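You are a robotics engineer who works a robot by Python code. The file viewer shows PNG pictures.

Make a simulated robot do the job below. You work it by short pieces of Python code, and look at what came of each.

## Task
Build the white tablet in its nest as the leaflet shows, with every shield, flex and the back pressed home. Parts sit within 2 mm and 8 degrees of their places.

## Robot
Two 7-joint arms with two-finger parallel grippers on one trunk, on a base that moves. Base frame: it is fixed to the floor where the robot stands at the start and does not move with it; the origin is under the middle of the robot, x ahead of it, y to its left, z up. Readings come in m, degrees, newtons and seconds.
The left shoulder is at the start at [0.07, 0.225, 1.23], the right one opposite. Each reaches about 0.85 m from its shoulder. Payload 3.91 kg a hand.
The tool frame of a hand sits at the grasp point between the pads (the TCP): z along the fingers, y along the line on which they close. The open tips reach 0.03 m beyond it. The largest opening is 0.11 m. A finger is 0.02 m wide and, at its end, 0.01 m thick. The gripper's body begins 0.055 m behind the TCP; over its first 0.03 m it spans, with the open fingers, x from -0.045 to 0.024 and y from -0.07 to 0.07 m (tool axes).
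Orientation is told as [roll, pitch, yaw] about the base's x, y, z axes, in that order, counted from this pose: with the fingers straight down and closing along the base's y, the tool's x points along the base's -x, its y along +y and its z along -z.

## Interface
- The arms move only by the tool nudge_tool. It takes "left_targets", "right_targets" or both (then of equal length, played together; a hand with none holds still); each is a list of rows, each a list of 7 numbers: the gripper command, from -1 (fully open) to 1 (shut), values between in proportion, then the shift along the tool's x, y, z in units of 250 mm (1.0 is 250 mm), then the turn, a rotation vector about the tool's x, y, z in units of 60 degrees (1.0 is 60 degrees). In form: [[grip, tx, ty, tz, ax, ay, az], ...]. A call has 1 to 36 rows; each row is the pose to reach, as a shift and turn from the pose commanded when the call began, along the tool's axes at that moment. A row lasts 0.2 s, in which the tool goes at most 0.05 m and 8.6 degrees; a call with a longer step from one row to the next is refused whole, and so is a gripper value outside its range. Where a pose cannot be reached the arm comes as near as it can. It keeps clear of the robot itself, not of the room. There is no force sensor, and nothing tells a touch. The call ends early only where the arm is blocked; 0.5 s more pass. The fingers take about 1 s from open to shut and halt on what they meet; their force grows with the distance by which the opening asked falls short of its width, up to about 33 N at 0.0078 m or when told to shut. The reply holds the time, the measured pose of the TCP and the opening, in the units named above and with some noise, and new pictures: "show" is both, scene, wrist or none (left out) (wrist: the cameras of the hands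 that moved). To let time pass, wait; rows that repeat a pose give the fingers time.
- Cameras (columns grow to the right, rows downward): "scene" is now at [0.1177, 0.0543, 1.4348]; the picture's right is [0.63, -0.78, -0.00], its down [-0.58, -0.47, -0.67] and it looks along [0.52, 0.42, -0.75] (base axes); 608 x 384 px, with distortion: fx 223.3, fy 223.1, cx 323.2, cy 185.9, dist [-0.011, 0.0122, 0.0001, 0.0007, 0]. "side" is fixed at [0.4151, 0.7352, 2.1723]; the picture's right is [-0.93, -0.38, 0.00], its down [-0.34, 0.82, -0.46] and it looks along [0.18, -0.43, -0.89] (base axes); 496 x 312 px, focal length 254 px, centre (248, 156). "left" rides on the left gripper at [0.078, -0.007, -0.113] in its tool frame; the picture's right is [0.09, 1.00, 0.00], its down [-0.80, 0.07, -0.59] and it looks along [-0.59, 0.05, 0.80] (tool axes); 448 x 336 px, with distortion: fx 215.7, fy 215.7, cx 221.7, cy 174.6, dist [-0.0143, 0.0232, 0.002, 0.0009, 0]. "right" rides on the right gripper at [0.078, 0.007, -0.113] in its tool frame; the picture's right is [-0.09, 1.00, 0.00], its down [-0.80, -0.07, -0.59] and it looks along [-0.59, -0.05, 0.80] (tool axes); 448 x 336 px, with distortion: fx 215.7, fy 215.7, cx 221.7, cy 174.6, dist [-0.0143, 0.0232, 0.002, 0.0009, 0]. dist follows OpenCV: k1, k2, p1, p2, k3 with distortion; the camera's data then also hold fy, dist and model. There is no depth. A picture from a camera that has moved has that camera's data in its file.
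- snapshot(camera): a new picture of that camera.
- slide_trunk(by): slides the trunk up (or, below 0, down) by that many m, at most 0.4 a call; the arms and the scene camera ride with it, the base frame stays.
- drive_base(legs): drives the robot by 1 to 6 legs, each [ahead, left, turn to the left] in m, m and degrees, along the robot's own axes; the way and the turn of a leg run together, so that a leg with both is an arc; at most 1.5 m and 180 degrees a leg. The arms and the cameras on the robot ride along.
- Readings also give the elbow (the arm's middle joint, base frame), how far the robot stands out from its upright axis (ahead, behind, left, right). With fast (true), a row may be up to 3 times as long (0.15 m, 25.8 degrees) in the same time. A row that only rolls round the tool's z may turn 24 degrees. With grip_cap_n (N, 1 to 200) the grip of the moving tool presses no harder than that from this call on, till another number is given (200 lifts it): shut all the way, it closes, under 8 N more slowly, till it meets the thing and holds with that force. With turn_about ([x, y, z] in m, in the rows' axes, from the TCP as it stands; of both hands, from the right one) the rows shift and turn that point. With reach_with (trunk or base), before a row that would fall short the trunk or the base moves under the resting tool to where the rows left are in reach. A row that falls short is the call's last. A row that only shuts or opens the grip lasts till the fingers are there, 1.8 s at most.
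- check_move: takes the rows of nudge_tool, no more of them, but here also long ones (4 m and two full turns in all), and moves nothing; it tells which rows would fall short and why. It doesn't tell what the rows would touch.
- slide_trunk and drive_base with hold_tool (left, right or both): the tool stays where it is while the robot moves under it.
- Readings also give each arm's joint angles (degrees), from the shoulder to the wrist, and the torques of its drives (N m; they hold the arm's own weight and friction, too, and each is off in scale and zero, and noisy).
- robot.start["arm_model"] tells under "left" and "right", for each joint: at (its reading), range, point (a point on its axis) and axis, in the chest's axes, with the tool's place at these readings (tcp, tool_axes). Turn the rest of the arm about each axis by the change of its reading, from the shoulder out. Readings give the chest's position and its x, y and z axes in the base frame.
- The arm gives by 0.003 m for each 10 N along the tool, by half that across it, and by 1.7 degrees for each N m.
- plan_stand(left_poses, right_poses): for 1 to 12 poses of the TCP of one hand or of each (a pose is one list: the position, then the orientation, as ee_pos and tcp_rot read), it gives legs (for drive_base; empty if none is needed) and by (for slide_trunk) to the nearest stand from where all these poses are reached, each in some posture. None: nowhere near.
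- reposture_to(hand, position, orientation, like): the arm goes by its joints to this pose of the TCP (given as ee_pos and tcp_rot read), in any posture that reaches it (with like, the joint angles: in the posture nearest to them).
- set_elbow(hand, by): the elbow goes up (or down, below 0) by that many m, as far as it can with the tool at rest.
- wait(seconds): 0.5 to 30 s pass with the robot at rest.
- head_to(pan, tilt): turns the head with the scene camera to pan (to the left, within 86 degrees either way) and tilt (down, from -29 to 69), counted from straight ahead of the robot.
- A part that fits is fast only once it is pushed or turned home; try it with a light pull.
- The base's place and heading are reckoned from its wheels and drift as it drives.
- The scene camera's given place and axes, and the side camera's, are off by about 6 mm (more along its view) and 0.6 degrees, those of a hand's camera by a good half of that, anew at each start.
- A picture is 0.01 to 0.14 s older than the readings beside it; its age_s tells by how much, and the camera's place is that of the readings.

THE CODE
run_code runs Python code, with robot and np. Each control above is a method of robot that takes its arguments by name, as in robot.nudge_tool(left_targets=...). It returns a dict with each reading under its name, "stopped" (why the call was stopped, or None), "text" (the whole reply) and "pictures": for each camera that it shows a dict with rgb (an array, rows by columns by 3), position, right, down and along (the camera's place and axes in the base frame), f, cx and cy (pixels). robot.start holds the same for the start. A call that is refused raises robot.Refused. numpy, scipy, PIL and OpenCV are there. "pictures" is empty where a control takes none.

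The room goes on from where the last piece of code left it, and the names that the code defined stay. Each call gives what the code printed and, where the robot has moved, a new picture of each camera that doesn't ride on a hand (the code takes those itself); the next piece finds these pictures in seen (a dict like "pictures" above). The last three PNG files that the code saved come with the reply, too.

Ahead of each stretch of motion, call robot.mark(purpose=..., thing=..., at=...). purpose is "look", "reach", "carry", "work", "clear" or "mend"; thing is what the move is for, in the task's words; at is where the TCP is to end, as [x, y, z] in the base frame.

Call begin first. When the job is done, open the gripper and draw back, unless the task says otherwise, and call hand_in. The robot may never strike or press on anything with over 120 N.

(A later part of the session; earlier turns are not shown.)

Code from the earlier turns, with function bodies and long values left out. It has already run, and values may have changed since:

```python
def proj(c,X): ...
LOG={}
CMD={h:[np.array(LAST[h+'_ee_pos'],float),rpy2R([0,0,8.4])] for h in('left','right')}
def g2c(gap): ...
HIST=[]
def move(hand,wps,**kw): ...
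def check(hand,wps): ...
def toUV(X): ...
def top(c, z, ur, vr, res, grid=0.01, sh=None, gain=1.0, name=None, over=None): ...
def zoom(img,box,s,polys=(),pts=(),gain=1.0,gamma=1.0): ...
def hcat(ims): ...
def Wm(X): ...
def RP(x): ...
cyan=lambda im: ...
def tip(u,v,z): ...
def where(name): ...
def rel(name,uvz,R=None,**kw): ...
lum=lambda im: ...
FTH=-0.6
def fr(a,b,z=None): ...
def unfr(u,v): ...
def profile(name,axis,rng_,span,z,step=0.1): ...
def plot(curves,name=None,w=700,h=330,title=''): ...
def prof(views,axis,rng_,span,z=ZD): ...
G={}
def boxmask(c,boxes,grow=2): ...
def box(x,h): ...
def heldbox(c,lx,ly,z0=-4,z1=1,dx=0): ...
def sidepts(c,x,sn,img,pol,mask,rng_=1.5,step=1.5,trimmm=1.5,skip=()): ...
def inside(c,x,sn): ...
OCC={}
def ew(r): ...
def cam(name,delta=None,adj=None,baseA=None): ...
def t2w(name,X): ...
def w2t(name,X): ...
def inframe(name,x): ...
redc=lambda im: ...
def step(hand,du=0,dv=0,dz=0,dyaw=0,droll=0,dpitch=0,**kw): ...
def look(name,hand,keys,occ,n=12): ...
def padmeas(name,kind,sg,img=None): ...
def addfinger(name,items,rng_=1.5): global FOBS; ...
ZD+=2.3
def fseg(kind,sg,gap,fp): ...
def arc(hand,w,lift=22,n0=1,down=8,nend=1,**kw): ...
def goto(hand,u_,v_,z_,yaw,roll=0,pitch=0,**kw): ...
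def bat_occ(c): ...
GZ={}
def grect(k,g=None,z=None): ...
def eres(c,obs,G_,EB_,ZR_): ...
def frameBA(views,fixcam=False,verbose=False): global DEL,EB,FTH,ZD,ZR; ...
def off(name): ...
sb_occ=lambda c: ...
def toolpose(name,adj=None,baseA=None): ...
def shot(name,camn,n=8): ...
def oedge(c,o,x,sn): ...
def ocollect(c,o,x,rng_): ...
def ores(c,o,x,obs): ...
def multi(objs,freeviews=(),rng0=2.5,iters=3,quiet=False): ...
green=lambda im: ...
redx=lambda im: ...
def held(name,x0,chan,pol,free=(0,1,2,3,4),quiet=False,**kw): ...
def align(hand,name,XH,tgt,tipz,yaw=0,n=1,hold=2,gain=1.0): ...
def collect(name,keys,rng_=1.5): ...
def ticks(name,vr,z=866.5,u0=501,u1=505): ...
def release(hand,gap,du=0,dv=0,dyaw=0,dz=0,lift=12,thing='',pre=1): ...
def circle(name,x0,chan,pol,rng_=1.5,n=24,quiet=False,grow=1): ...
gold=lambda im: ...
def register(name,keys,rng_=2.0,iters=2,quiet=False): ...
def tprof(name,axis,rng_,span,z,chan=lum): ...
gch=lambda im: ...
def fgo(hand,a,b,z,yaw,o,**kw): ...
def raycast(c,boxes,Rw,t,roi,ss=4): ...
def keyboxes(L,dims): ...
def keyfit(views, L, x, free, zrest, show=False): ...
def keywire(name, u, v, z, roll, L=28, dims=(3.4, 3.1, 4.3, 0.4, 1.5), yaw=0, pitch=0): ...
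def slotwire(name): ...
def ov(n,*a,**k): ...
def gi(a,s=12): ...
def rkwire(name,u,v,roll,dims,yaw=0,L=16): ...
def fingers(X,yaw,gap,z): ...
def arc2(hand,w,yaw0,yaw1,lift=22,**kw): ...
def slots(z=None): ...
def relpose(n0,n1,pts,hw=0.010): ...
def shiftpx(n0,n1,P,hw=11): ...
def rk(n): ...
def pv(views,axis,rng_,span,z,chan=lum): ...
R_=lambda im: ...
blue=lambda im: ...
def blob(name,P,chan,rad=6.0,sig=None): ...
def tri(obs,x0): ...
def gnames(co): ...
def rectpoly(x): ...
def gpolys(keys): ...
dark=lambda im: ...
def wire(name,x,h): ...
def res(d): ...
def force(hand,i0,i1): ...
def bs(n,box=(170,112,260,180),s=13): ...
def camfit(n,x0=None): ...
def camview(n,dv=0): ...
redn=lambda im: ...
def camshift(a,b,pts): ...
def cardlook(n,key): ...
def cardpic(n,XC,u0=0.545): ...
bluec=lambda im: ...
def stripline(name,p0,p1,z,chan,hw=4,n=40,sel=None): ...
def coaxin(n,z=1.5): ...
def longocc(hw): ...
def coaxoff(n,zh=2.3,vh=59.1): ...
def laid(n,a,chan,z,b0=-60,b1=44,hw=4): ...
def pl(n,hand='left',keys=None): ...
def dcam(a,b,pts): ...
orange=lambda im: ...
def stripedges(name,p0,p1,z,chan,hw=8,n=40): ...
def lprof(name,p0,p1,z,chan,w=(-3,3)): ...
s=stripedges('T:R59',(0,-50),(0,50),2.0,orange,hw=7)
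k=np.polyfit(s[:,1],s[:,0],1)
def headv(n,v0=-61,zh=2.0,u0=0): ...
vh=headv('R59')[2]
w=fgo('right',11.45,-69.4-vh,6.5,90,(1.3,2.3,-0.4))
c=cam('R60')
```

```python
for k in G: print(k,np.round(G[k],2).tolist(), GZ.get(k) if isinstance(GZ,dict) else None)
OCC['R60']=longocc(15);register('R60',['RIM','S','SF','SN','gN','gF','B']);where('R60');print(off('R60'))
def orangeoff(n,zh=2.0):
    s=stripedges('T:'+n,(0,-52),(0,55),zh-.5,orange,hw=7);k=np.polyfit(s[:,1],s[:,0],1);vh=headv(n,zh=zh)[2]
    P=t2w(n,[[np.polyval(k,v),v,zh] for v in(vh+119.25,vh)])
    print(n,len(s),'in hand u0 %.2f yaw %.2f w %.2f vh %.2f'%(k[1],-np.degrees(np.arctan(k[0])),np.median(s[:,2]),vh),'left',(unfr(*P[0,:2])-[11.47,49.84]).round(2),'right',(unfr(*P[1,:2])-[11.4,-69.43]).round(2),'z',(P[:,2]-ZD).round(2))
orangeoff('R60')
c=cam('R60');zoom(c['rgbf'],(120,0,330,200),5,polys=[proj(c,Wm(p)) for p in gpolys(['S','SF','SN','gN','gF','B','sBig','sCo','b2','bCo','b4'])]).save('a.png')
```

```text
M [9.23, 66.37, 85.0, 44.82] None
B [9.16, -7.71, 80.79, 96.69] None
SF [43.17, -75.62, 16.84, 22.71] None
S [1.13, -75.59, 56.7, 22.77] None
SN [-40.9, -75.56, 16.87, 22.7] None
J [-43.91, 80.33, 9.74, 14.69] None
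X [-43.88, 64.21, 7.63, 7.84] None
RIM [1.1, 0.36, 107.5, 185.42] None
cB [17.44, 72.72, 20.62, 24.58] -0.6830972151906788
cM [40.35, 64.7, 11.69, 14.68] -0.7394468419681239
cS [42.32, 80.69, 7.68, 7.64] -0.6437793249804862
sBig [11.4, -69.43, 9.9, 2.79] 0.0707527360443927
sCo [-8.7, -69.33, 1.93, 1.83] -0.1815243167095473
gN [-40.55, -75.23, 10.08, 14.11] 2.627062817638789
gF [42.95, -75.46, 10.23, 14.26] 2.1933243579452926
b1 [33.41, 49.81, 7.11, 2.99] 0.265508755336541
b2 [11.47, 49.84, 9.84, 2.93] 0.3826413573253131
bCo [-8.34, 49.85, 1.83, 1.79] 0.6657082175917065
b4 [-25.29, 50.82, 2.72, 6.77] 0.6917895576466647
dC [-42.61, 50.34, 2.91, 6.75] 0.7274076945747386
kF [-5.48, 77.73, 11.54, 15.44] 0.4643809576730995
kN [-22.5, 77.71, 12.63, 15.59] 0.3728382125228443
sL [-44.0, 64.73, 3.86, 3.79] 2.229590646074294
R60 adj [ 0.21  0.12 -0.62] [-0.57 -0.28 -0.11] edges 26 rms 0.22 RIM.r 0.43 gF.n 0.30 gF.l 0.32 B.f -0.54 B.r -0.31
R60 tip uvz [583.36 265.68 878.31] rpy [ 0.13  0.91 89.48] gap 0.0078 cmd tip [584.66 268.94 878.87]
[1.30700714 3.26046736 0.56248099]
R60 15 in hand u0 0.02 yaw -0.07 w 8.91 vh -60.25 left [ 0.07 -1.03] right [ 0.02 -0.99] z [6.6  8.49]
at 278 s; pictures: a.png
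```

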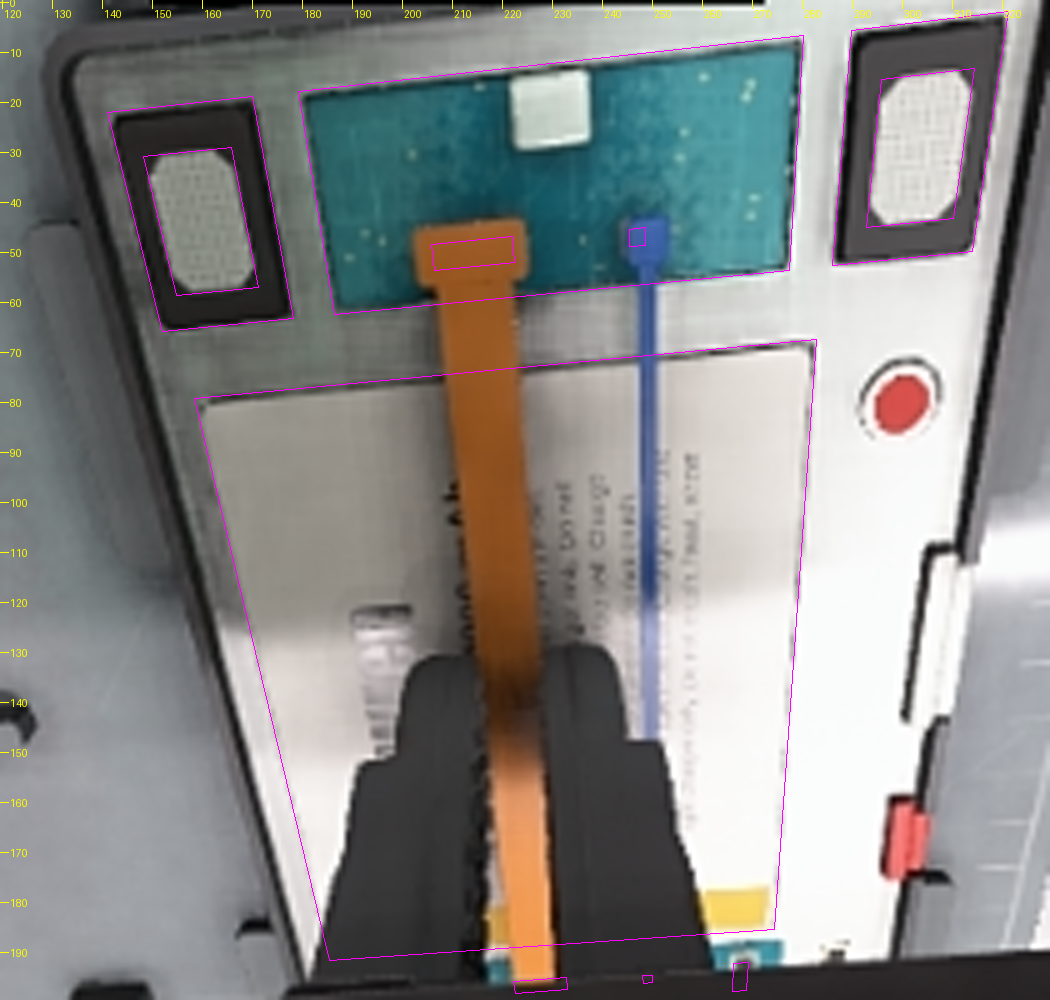

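```python
iF=len(HIST)-1
move('right',[step('right',0,0.9,-4.0,0,n=2,hold=3)])
shot('R61','right',16);OCC['R61']=longocc(15);register('R61',['RIM','S','SF','SN','gN','gF','B']);X,r=where('R61');print(off('R61'),X[2]-ZD,force('right',iF,-1));orangeoff('R61')
c=cam('R61');zoom(c['rgbf'],(120,0,330,200),5,polys=[proj(c,Wm(p)) for p in gpolys(['S','SF','SN','gN','gF','B','sBig','sCo','b2','bCo','b4'])]).save('a.png')
```

```text
right t 279.5 ee [0.5359 0.3536 0.906 ] [0.2, 0.2, 98.3] gap 0.0078 err mm [-1.2 -1.6  1.1] deg [-0.23  0.17  0.13] q [99.5, -2.8, -112.2, 86.9, -68.0, 10.6, 89.8] elbow [0.5161, 0.0817, 1.2729] chest z 1.2304 stopped None
R61 adj [ 0.39 -0.17 -1.18] [-0.52 -0.19 -0.17] edges 25 rms 0.20 RIM.r 0.36 S.r 0.36 SF.r 0.41 gF.n 0.34 B.f -0.47
R61 tip uvz [582.78 266.85 874.34] rpy [ 0.14  0.91 89.5 ] gap 0.0078 cmd tip [584.66 269.84 874.87]
[1.88136698 2.99090801 0.53220538] 1.5677946178129787 [-0.2 -1.1  0.5]
R61 15 in hand u0 0.02 yaw -0.09 w 8.85 vh -60.25 left [-0.52  0.14] right [-0.56  0.17] z [2.63 4.52]
at 280 s; pictures: scene, side, a.png
```

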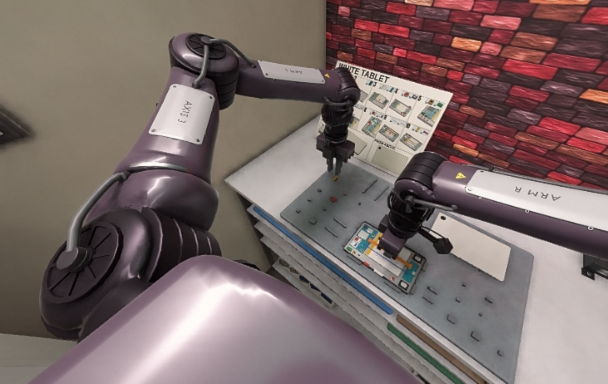

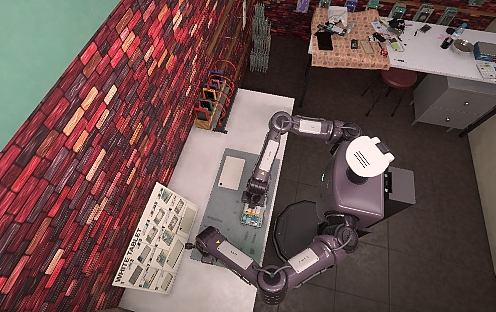

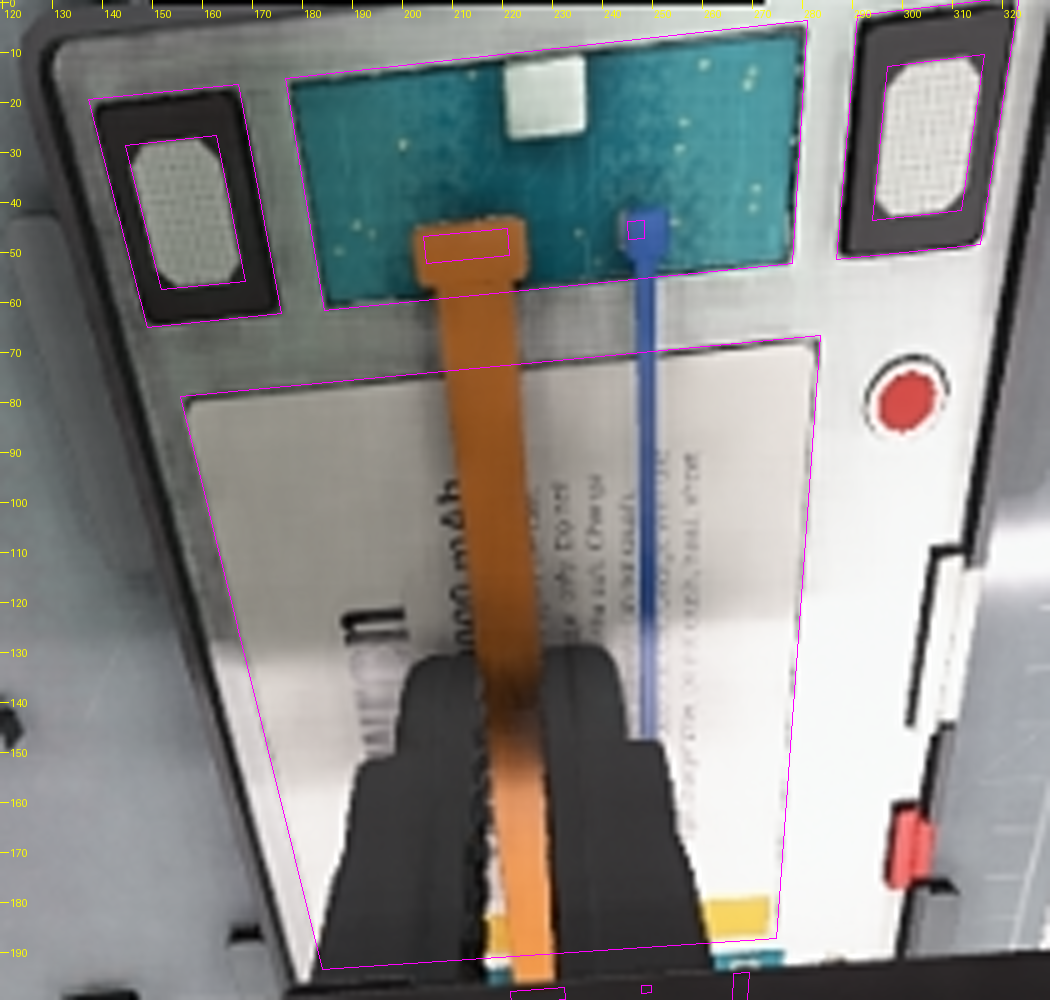

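```python
move('right',[step('right',0.55,-0.1,-0.4,0,n=1,hold=2)])
shot('R62','right',16);OCC['R62']=longocc(15);register('R62',['RIM','S','SF','SN','gN','gF','B']);X,r=where('R62');print(off('R62'),X[2]-ZD,force('right',iF,-1));orangeoff('R62')
```

```text
right t 280.2 ee [0.5367 0.3528 0.9053] [0.2, 0.2, 98.3] gap 0.0078 err mm [-1.  -2.4  0.8] deg [-0.23  0.17  0.13] q [99.5, -2.8, -112.3, 86.7, -68.0, 10.6, 89.6] elbow [0.5161, 0.0817, 1.2729] chest z 1.2304 stopped None
R62 adj [ 0.39 -0.27 -0.63] [-0.48 -0.28 -0.18] edges 25 rms 0.16 RIM.r 0.33 S.r 0.35 SF.r 0.36 gF.n 0.34 gF.l 0.30 B.f -0.44
R62 tip uvz [583.85 266.38 874.01] rpy [ 0.03  0.78 89.48] gap 0.0078 cmd tip [585.21 269.74 874.47]
[1.36468176 3.36015433 0.46198291] 1.2380170874243959 [-0.6 -0.6  0.1]
R62 15 in hand u0 0.01 yaw -0.07 w 8.83 vh -60.25 left [ 0.55 -0.32] right [ 0.49 -0.29] z [2.44 4.06]
at 280 s; pictures: scene, side
```

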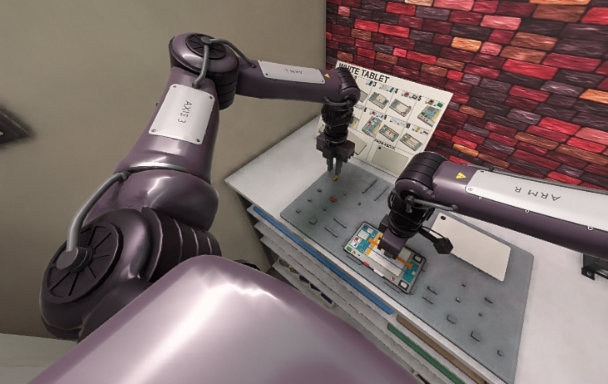

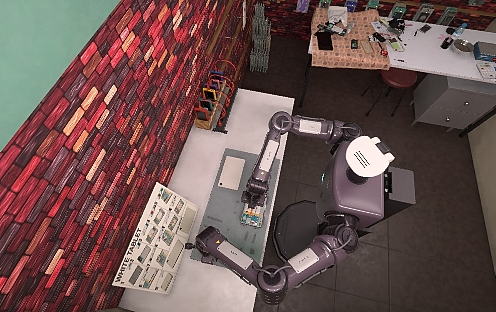

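```python
robot.mark(purpose='clear',thing='orange flex',at=[float(x) for x in tip(*fr(11.45,-9.3),ZD+9)])
move('right',[step('right',-0.3,0.2,0,0,g=g2c(0.0135),gnow=True,hold=3)])
robot.mark(purpose='reach',thing='orange flex, right head',at=[float(x) for x in tip(*fr(11.4,-66),ZD+7)])
OR=(1.4,3.0,0.5)
move('right',[step('right',0,0,8,n=2),fgo('right',11.4,-64,10,90,OR,g=1.0,n=3),fgo('right',11.4,-66,7,90,OR,g=1.0,n=1,hold=2)])
shot('R63','right',16);where('R63')
c=cam('R63');zoom(c['rgbf'],(100,0,360,230),4,polys=[proj(c,Wm(p)) for p in gpolys(['S','SF','SN','gN','gF','B','sBig','sCo','RIM'])]).save('a.png')
```

```text
right t 281.4 ee [0.5369 0.3528 0.9046] [0.2, 0.4, 98.4] gap 0.0138 err mm [-0.5 -2.5  0.1] deg [-0.42  0.14  0.23] q [99.5, -2.9, -112.3, 86.5, -68.1, 10.8, 89.6] elbow [0.5148, 0.0821, 1.2721] chest z 1.2304 stopped None
right t 283.1 ee [0.544  0.2953 0.9102] [0.0, 0.2, 98.2] gap 0.0 err mm [-1.3 -3.5 -0.1] deg [-0.2  -0.03  0.03] q [100.8, 8.1, -112.5, 97.0, -68.0, 7.8, 88.4] elbow [0.5225, 0.0251, 1.2807] chest z 1.2304 stopped None
R63 tip uvz [581.47 209.54 880.18] rpy [ 0.01  0.18 89.54] gap 0.0 cmd tip [584.19 212.9  880.27]
at 283 s; pictures: scene, side, a.png
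```

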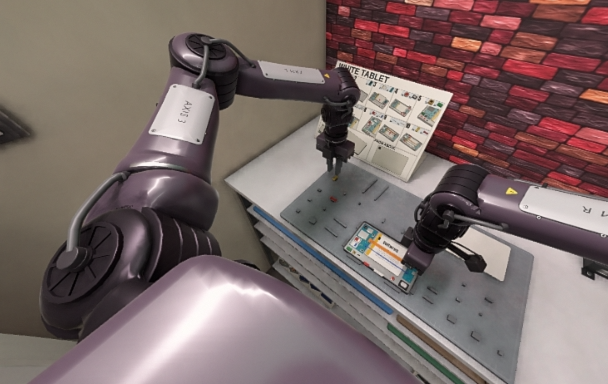

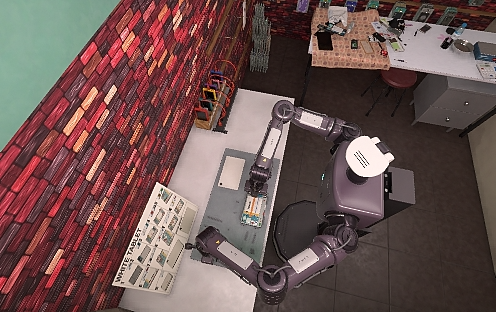

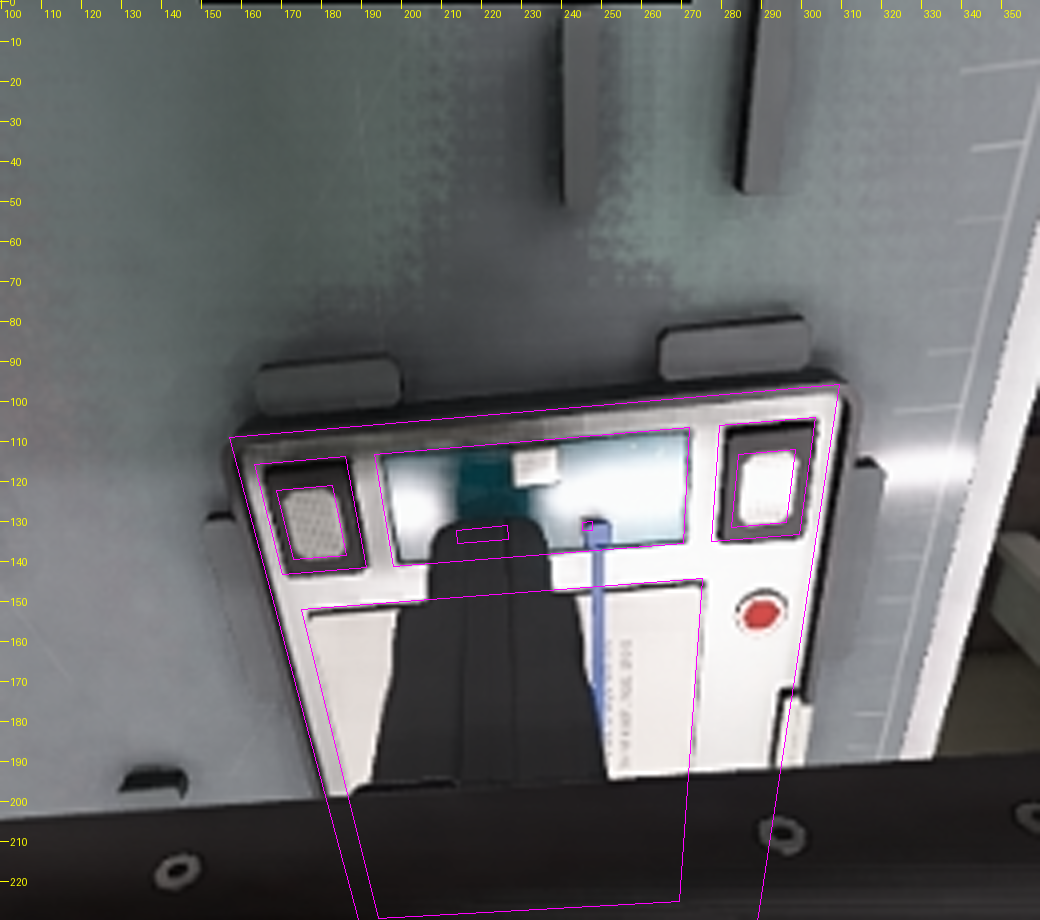

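```python
OCC['R63']=lambda c:[];register('R63',['RIM','SF','SN','gN','gF']);X,r=where('R63');print(off('R63'),unfr(*X[:2]),X[2]-ZD)
shot('S63','scene',24);shot('L90','left',12)
cs=cam('S63');cl=cam('L90')
def frect(a,b,la,lb,z): return RP([*fr(a,b),FTH,la,lb,ZD+z])
ov=[frect(11.45,-9.8,9,119.2,2),frect(-8.5,-9.8,2,119.2,2)]+gpolys(['RIM','B'])
hcat([zoom(cs['rgbf'],(335,215,435,300),7,polys=[proj(cs,Wm(p)) for p in ov]),zoom(cl['rgbf'],(0,0,448,336),1.6,polys=[proj(cl,Wm(p)) for p in ov])]).save('a.png')
```

```text
R63 adj [ 0.69  0.09 -0.4 ] [-0.21 -0.05 -0.11] edges 19 rms 0.17 SF.l -0.51 SN.l -0.71 gN.l 0.45 gF.l 0.40
R63 tip uvz [582.17 209.42 879.79] rpy [-0.01  0.4  89.43] gap 0.0 cmd tip [584.19 212.9  880.27]
[2.01263634 3.48100412 0.48149507] [ 10.791863   -66.48668022] 7.018504927730987
Traceback (most recent call last):
  File "code32", line 8, in cam
    return _cam0(name,delta,adj,baseA)
  File "code21", line 17, in cam
    p=LOG[name];T,R=toolpose(name,adj,baseA);d=DEL[p['cam']] if delta is None else delta
                    ~~~~~~~~^^^^^^^^^^^^^^^^
  File "code63", line 5, in toolpose
    if not p.get('avg'): return _tp0(name,adj,baseA)
                                ~~~~^^^^^^^^^^^^^^^^
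  File "code21", line 11, in toolpose
    p=LOG[name];t,Rm=NOM[p['cam']];R=Rc(p)@Rm.T;T=p['position']-R@t
                     ~~~^^^^^^^^^^
KeyError: 'scene'
at 283 s; pictures: none, as the robot has not moved
```

```python
cs=LOG['S63'];cl=cam('L90')
def frect(a,b,la,lb,z): return RP([*fr(a,b),FTH,la,lb,ZD+z])
ov=[frect(11.45,-9.8,9,119.2,2),frect(-8.5,-9.8,2,119.2,2)]+gpolys(['RIM','B'])
hcat([zoom(cs['rgbf'],(335,215,435,300),7),zoom(cl['rgbf'],(0,0,448,336),1.6,polys=[proj(cl,Wm(p)) for p in ov])]).save('a.png')
top(cs,(ZD+1.5)/1e3,(0.50,0.65),(0.17,0.39),0.00025,name='b.png',over=[p for p in ov])
```

```text
at 283 s; pictures: a.png, b.png
```

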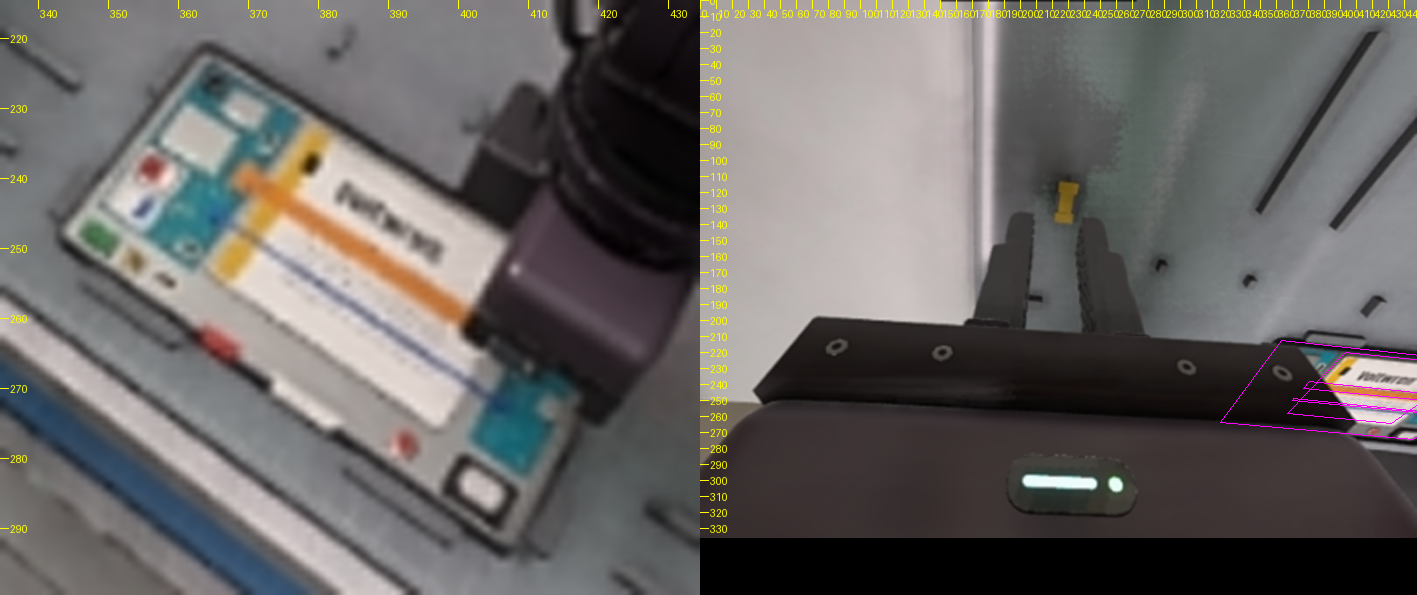

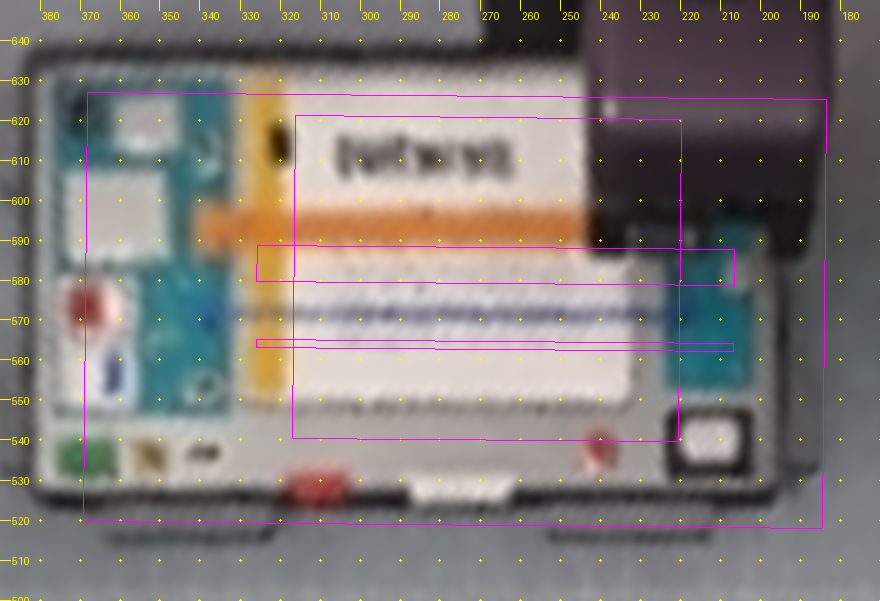

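```python
iF=len(HIST)-1
robot.mark(purpose='work',thing='orange flex, right head',at=[float(x) for x in tip(*fr(11.4,-66),ZD+2)])
move('right',[step('right',0.5,0.3,-4.8,n=2),step('right',0.5,0.3,-10.0,n=3,hold=2)])
RK=['RIM','SF','SN','gN','gF']
X=pl('R64','right',RK)
c=cam('R64');zoom(c['rgbf'],(140,80,330,200),6,polys=[proj(c,Wm(p)) for p in gpolys(['S','SF','SN','gN','gF','B','sBig','sCo','RIM'])]).save('a.png')
```

```text
right t 284.7 ee [0.5443 0.296  0.9044] [0.0, 0.2, 98.4] gap 0.0 err mm [-1.4 -3.2  4.1] deg [-0.2  -0.03  0.23] q [99.6, 7.4, -113.5, 95.6, -67.0, 7.2, 87.6] elbow [0.5269, 0.0286, 1.2796] chest z 1.2378 stopped None
R64 adj [0.19 0.38 0.42] [-0.31 -0.1  -0.19] edges 19 rms 0.09 SF.l -0.55 SN.l -0.84 gN.l 0.34
R64 tip uvz [582.63 209.83 875.26] rpy [ 0.02  0.54 89.5 ] gap 0.0 cmd tip [584.69 213.2  870.27]
[ 2.05  3.37 -4.99] frame [ 11.25 -66.07] 2.49 force [ 3.5  1.2 -9.4]
at 285 s; pictures: scene, side, a.png
```

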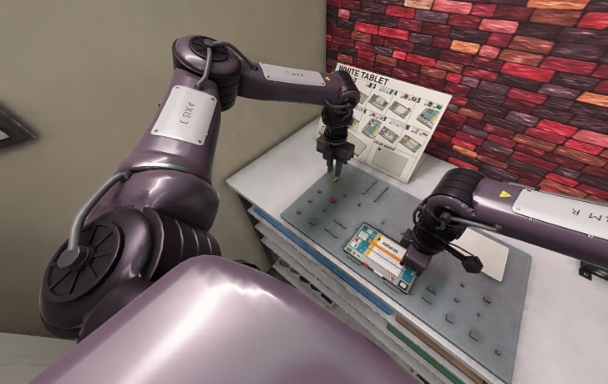

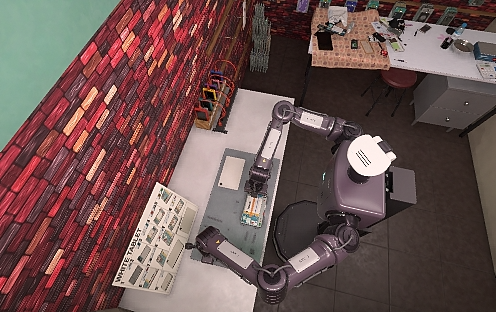

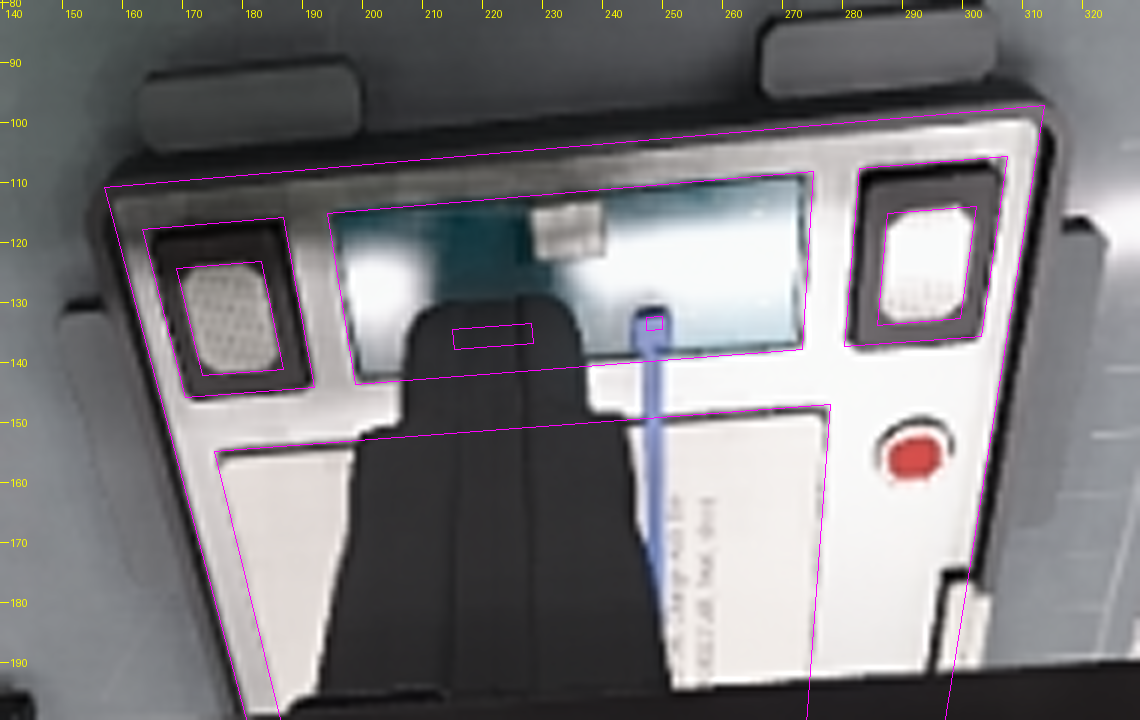

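```python
move('right',[step('right',0,0,-3.0,n=2,hold=2)])
X=pl('R65','right',RK)
robot.mark(purpose='work',thing='coax, right head',at=[float(x) for x in tip(*fr(-8.7,-66),ZD+2)])
pc=toUV(CMD['right'][0]+CMD['right'][1]@[0,0,.03])*1e3;print(pc)
move('right',[step('right',0,0,11.5,n=2),step('right',-10,0,14,n=1),step('right',-20,0.2,12,n=1),step('right',-20,0.2,7.5,n=1),step('right',-20,0.2,0,n=3,hold=2)])
X=pl('R66','right',RK)
c=cam('R66');zoom(c['rgbf'],(110,80,300,200),6,polys=[proj(c,Wm(p)) for p in gpolys(['S','SF','SN','gN','gF','B','sBig','sCo','RIM'])+[frect(11.4,-69.43,13,6,2.2)]]).save('a.png')
```

```text
right t 288.0 ee [0.5444 0.2961 0.9043] [-0.3, 0.2, 98.3] gap 0.0 err mm [-1.3 -3.1  7. ] deg [-0.15 -0.33  0.13] q [99.6, 7.3, -113.5, 95.6, -67.1, 6.9, 87.7] elbow [0.5224, 0.0283, 1.2785] chest z 1.2378 stopped None
R65 adj [-0.11 -0.1   0.5 ] [-0.4  -0.06 -0.14] edges 19 rms 0.13 SF.l -0.56 SN.l -0.88 gN.l 0.36
R65 tip uvz [582.67 209.82 875.18] rpy [-0.23  0.61 89.39] gap 0.0 cmd tip [584.69 213.2  867.27]
[ 2.02  3.38 -7.91] frame [ 11.28 -66.08] 2.41 force [  2.1   2.9 -16.1]
[584.685774   213.19684516 867.26757262]
right t 290.3 ee [0.5246 0.2933 0.9063] [-0.1, 0.4, 98.4] gap 0.0 err mm [-1.3 -3.1  9. ] deg [-0.38 -0.16  0.23] q [99.1, 8.0, -112.5, 99.5, -67.9, 5.1, 90.7] elbow [0.5266, 0.0265, 1.2784] chest z 1.2379 stopped None
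R66 adj [ 0.14 -0.32 -0.32] [-0.13  0.   -0.29] edges 19 rms 0.28 SF.l -0.53 SN.n 0.41 SN.l -0.71 gN.l 0.48
R66 tip uvz [563.09 209.2  875.16] rpy [-0.11  0.51 89.29] gap 0.0 cmd tip [564.69 213.4  867.27]
[ 1.59  4.2  -7.89] frame [ -8.28 -66.88] 2.39 force [  2.6   4.8 -19.1]
at 291 s; pictures: scene, side, a.png
```

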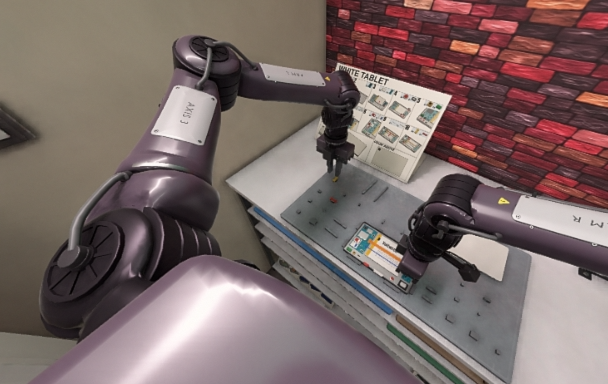

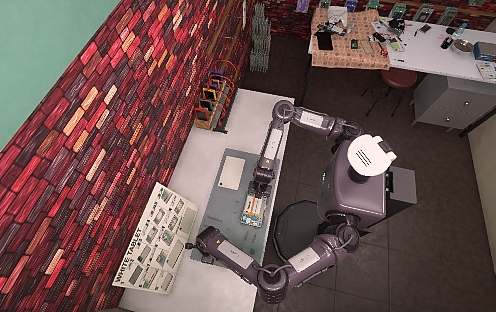

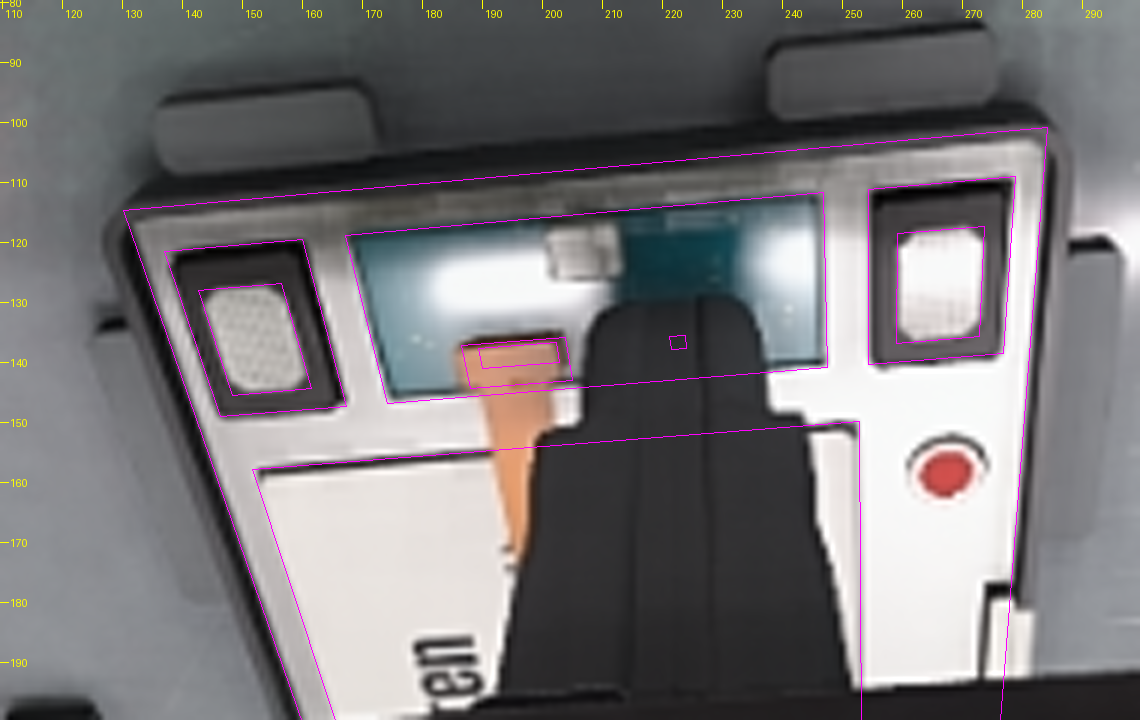

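```python
OR=(1.8,3.2,0.5)
ws=[step('right',0,0,12,n=2),fgo('right',-5,-50,13,90,OR,n=1),fgo('right',10,42,13,90,OR,v=0.035),fgo('right',11.45,52,7,90,OR,n=1,hold=2)]
check('right',ws)
robot.mark(purpose='reach',thing='orange flex, left head',at=[float(x) for x in tip(*fr(11.45,52),ZD+7)])
move('right',ws)
shot('R67','right',16);OCC['R67']=lambda c:[];register('R67',['RIM','B','b1','b4','dC']);X,r=where('R67');print(off('R67'),unfr(*X[:2]),X[2]-ZD)
s=stripedges('R67',fr(11.45,-50),fr(11.45,35),ZD+1.8,orange);ab=np.array([unfr(*p[:2]) for p in s]);k=np.polyfit(ab[:,1],ab[:,0],1);print(len(s),np.polyval(k,[49.85,-69.4]).round(2),np.median(s[:,2]))
laid('R67',-8.5,bluec,1.5,-50,44)
c=cam('R67');zoom(c['rgbf'],(100,0,360,210),4.5,polys=[proj(c,Wm(p)) for p in gpolys(['B','b1','b4','dC','RIM'])+[frect(11.45,-9.8,9,113,1.8),frect(-8.4,49.85,5,5,2.3)]]).save('a.png')
```

```text
9 every row is in reach
right t 295.7 ee [0.5274 0.4135 0.9119] [-0.1, 0.2, 98.3] gap 0.0 err mm [-1.5 -2.4  1.6] deg [-0.18 -0.13  0.13] q [97.8, -14.0, -110.9, 73.9, -70.1, 13.1, 88.9] elbow [0.4984, 0.1369, 1.2647] chest z 1.2333 stopped None
R67 adj [ 0.98  0.28 -1.15] [-0.11 -0.06 -0.19] edges 18 rms 0.26 B.f 1.32 b4.r -0.60 b4.l 0.83
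R67 tip uvz [584.27 328.19 880.42] rpy [-0.07  0.36 89.44] gap 0.0 cmd tip [585.73 331.09 880.27]
[ 1.46648545  2.90427159 -0.15451142] [11.78075016 52.29881697] 7.654511418254401
27 [11.4  12.27] 8.831537246704102
R67 30 b range -26.0 44.0 a at left -8.19 right -8.22 width 2.6
at 296 s; pictures: scene, side, a.png
```

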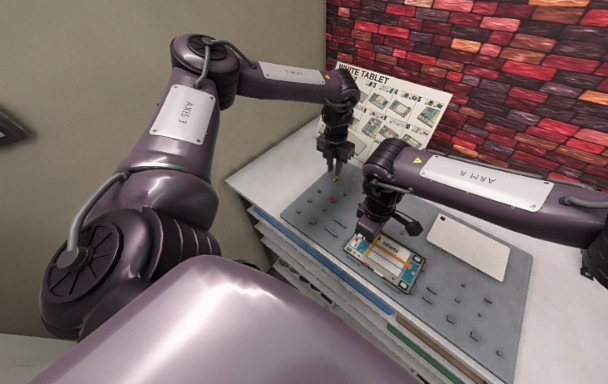

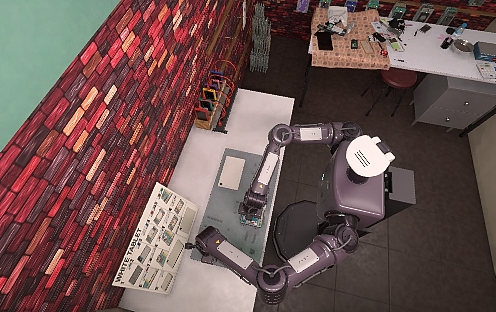

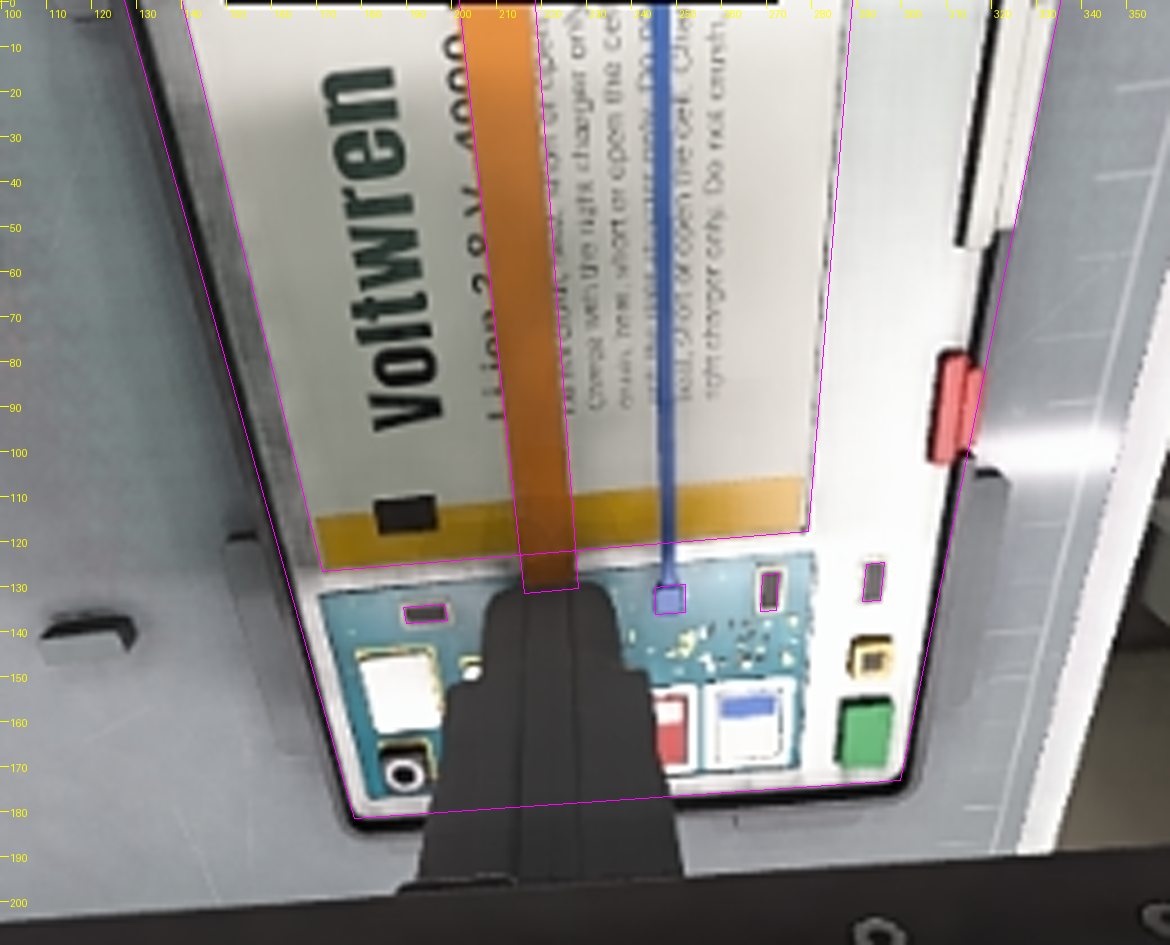

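```python
iF=len(HIST)-1
robot.mark(purpose='work',thing='orange flex, left head',at=[float(x) for x in tip(*fr(11.45,52),ZD+2)])
move('right',[step('right',-0.2,0,-5.3,n=2),step('right',-0.2,0,-13.2,n=4,hold=2)])
X=pl('R68','right',['RIM','b1','b4','dC','kN','sL'])
c=cam('R68');zoom(c['rgbf'],(140,80,330,200),6,polys=[proj(c,Wm(p)) for p in gpolys(['B','b1','b4','dC','RIM'])+[frect(11.45,-9.8,9,113,1.8),frect(-8.4,49.85,5,5,2.3)]]).save('a.png')
```

```text
right t 297.3 ee [0.5274 0.4123 0.9053] [-0.3, 0.2, 98.2] gap 0.0 err mm [-1.3 -3.5  8.2] deg [-0.16 -0.33  0.03] q [97.0, -14.2, -111.4, 73.1, -69.7, 12.6, 88.5] elbow [0.4955, 0.1414, 1.2622] chest z 1.2344 stopped None
R68 adj [ 1.22 -0.12 -0.22] [-0.19  0.05 -0.16] edges 19 rms 0.27 b4.r -1.05 b4.l 0.82 dC.f -0.34 dC.l -0.46 kN.r 1.19 kN.n -0.44 kN.l 0.40 sL.f -0.47 sL.n 0.86
R68 tip uvz [584.42 327.71 874.64] rpy [-0.11  0.39 89.31] gap 0.0 cmd tip [585.53 331.09 867.07]
[ 1.11  3.38 -7.57] frame [11.94 51.83] 1.87 force [  0.3   2.9 -16.4]
at 297 s; pictures: scene, side, a.png
```

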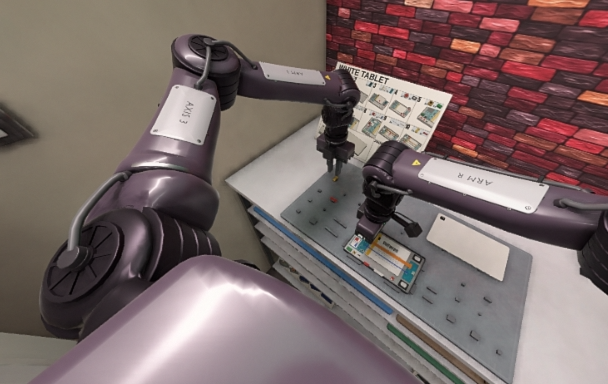

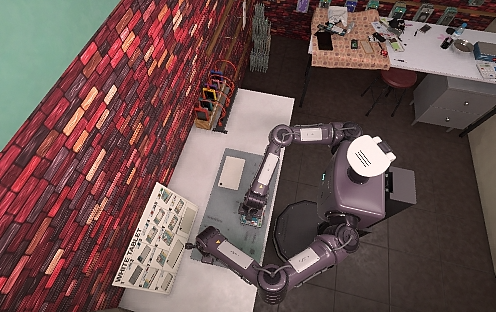

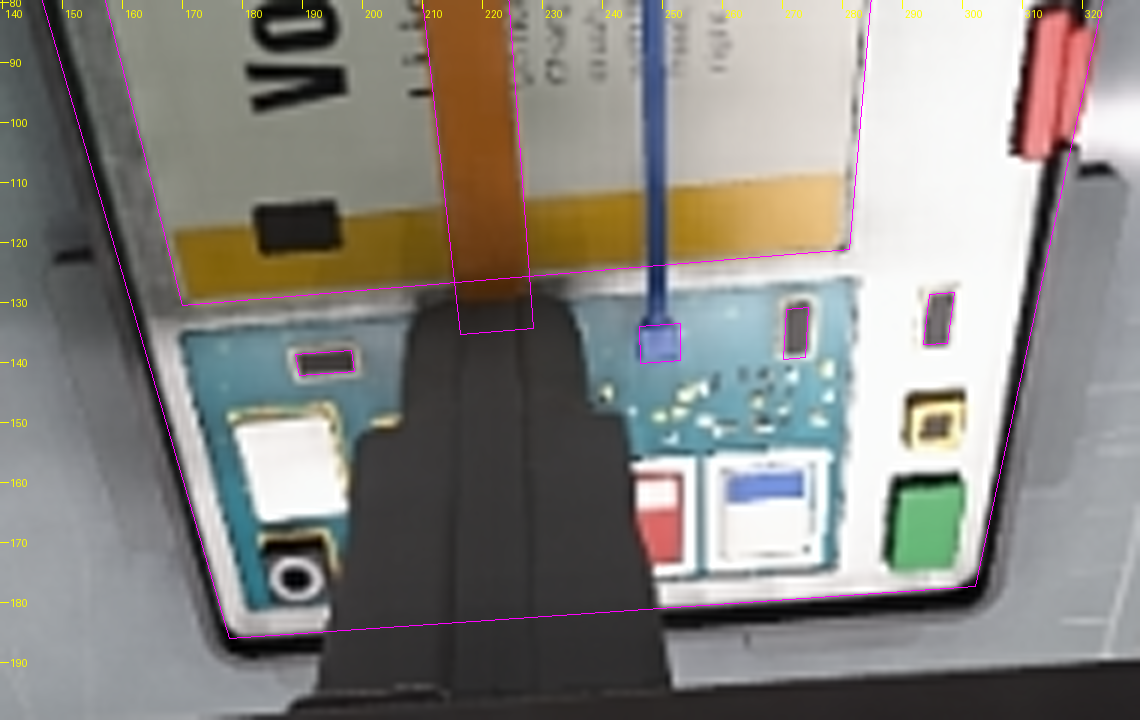

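```python
OR=(1.3,3.2,0.3)
robot.mark(purpose='work',thing='orange flex, light pull to try it',at=[float(x) for x in tip(*fr(11.5,20),ZD+1.3)])
move('right',[step('right',0,0,12,n=2),fgo('right',11.5,28,8,90,OR,g=g2c(0.0135),n=2),fgo('right',11.5,20,6,90,OR,n=1),fgo('right',11.5,20,1.2,90,OR,n=2,hold=2)])
iF=len(HIST)-1
X=pl('R69','right',['RIM','b1','b4','dC','sL'])
c=cam('R69');zoom(c['rgbf'],(140,60,330,200),6,polys=[proj(c,Wm(p)) for p in gpolys(['B','b1','b4','dC','RIM'])+[frect(11.45,-9.8,9,113,1.8),frect(-8.4,49.85,5,5,2.3),frect(11.45,49.85,13,6,2.3)]]).save('a.png')
```

```text
right t 299.3 ee [0.5311 0.3814 0.905 ] [0.2, 0.5, 98.3] gap 0.0139 err mm [-1.9 -2.7  0.7] deg [-0.52  0.13  0.13] q [97.9, -8.3, -111.8, 80.5, -68.9, 11.1, 89.4] elbow [0.5079, 0.1118, 1.2709] chest z 1.236 stopped None
R69 adj [ 0.39 -0.34 -0.21] [-0.04 -0.07 -0.04] edges 10 rms 0.20 sL.n 0.50
R69 tip uvz [583.32 296.17 874.37] rpy [ 0.12  0.53 89.49] gap 0.0139 cmd tip [584.99 299.09 874.27]
[ 1.66  2.92 -0.1 ] frame [11.13 20.28] 1.6 force [0. 0. 0.]
at 299 s; pictures: scene, side, a.png
```

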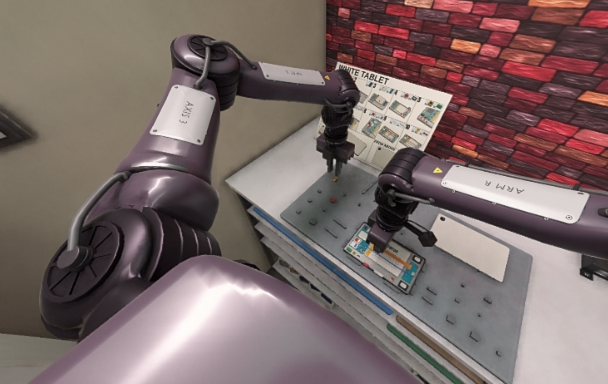

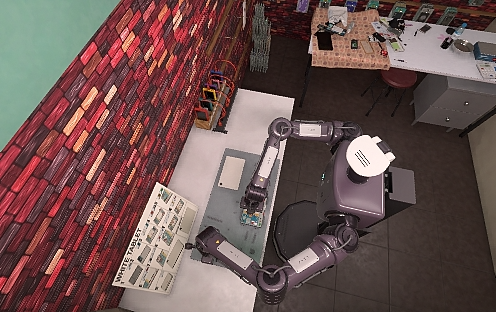

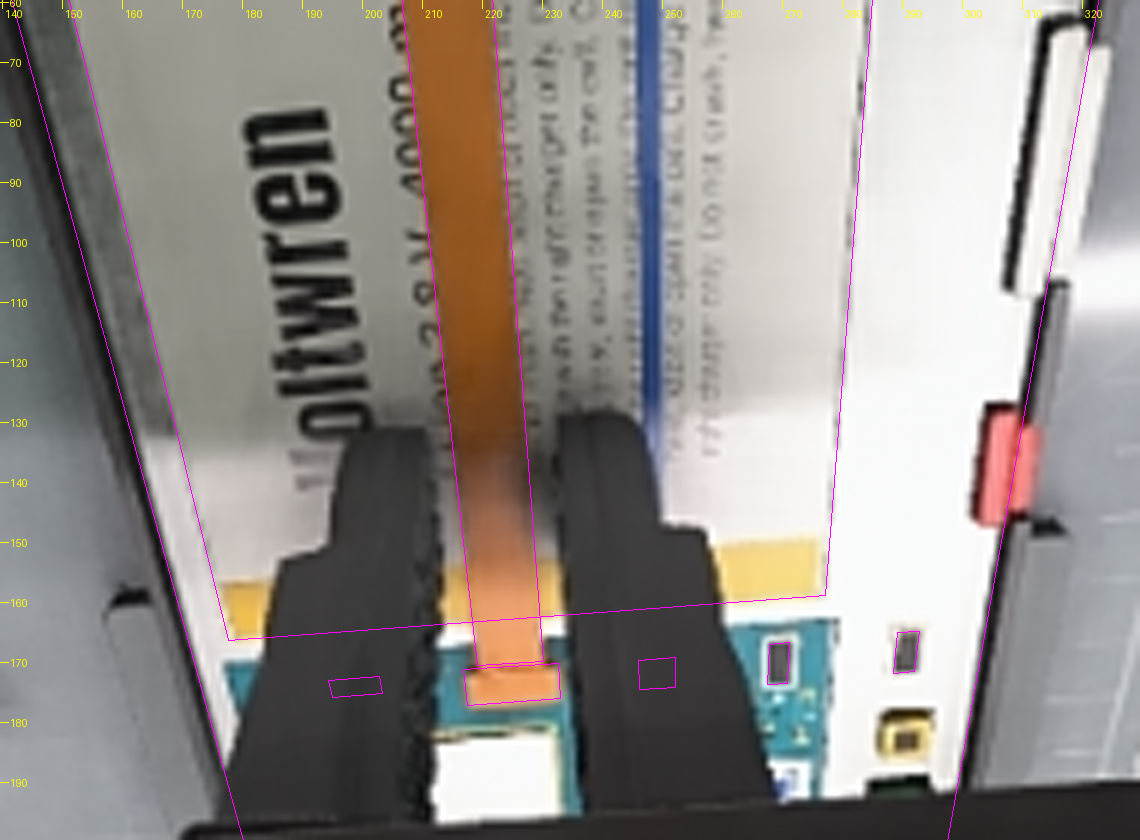

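```python
move('right',[step('right',0.4,0,-0.5,g=g2c(0.007),gnow=True,hold=5)],grip_cap_n=3)
X=pl('R70','right',['RIM','b1','b4','dC','sL']);iF=len(HIST)-1
move('right',[step('right',0,0,4.5,n=4,hold=1)])
X=pl('R71','right',['RIM','b1','b4','dC','sL'])
ims=[]
for n in('R70','R71'):
    c=cam(n);ims.append(zoom(c['rgbf'],(170,0,280,200),5,polys=[proj(c,Wm(p)) for p in gpolys(['B','b1','b4','dC','RIM'])+[frect(11.45,-9.8,9,113,1.8),frect(-8.4,49.85,5,5,2.3),frect(11.45,49.85,13,6,2.3)]]))
hcat(ims).save('a.png')
```

```text
right t 301.1 ee [0.5315 0.3809 0.9048] [0.2, 0.0, 98.3] gap 0.0084 err mm [-1.9 -3.3  1. ] deg [-0.03  0.2   0.13] q [97.7, -7.8, -111.7, 80.7, -68.6, 11.1, 89.2] elbow [0.5086, 0.1103, 1.2668] chest z 1.236 stopped None
R70 adj [ 0.9   0.68 -0.36] [-0.04 -0.07 -0.06] edges 10 rms 0.22 sL.n 0.45
R70 tip uvz [583.52 295.93 874.25] rpy [ 0.21  0.07 89.51] gap 0.0084 cmd tip [585.39 299.09 873.77]
[ 1.86  3.16 -0.48] frame [11.33 20.04] 1.48 force [ 1.1  1.6 -2.1]
right t 302.2 ee [0.5324 0.3819 0.9076] [0.2, -0.1, 98.3] gap 0.0084 err mm [-1.  -2.3 -0.7] deg [0.07 0.21 0.13] q [98.1, -7.6, -111.3, 81.0, -68.9, 11.3, 89.2] elbow [0.5095, 0.107, 1.2699] chest z 1.2359 stopped None
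R71 adj [ 0.24 -0.3   0.21] [ 0.   -0.02 -0.07] edges 10 rms 0.24 sL.n 0.35 sL.l 0.33
R71 tip uvz [583.89 295.71 878.08] rpy [ 0.28 -0.03 89.51] gap 0.0084 cmd tip [585.39 299.09 878.27]
[1.5  3.39 0.19] frame [11.71 19.82] 5.31 force [-0.7 -1.2  3. ]
at 302 s; pictures: scene, side, a.png
```

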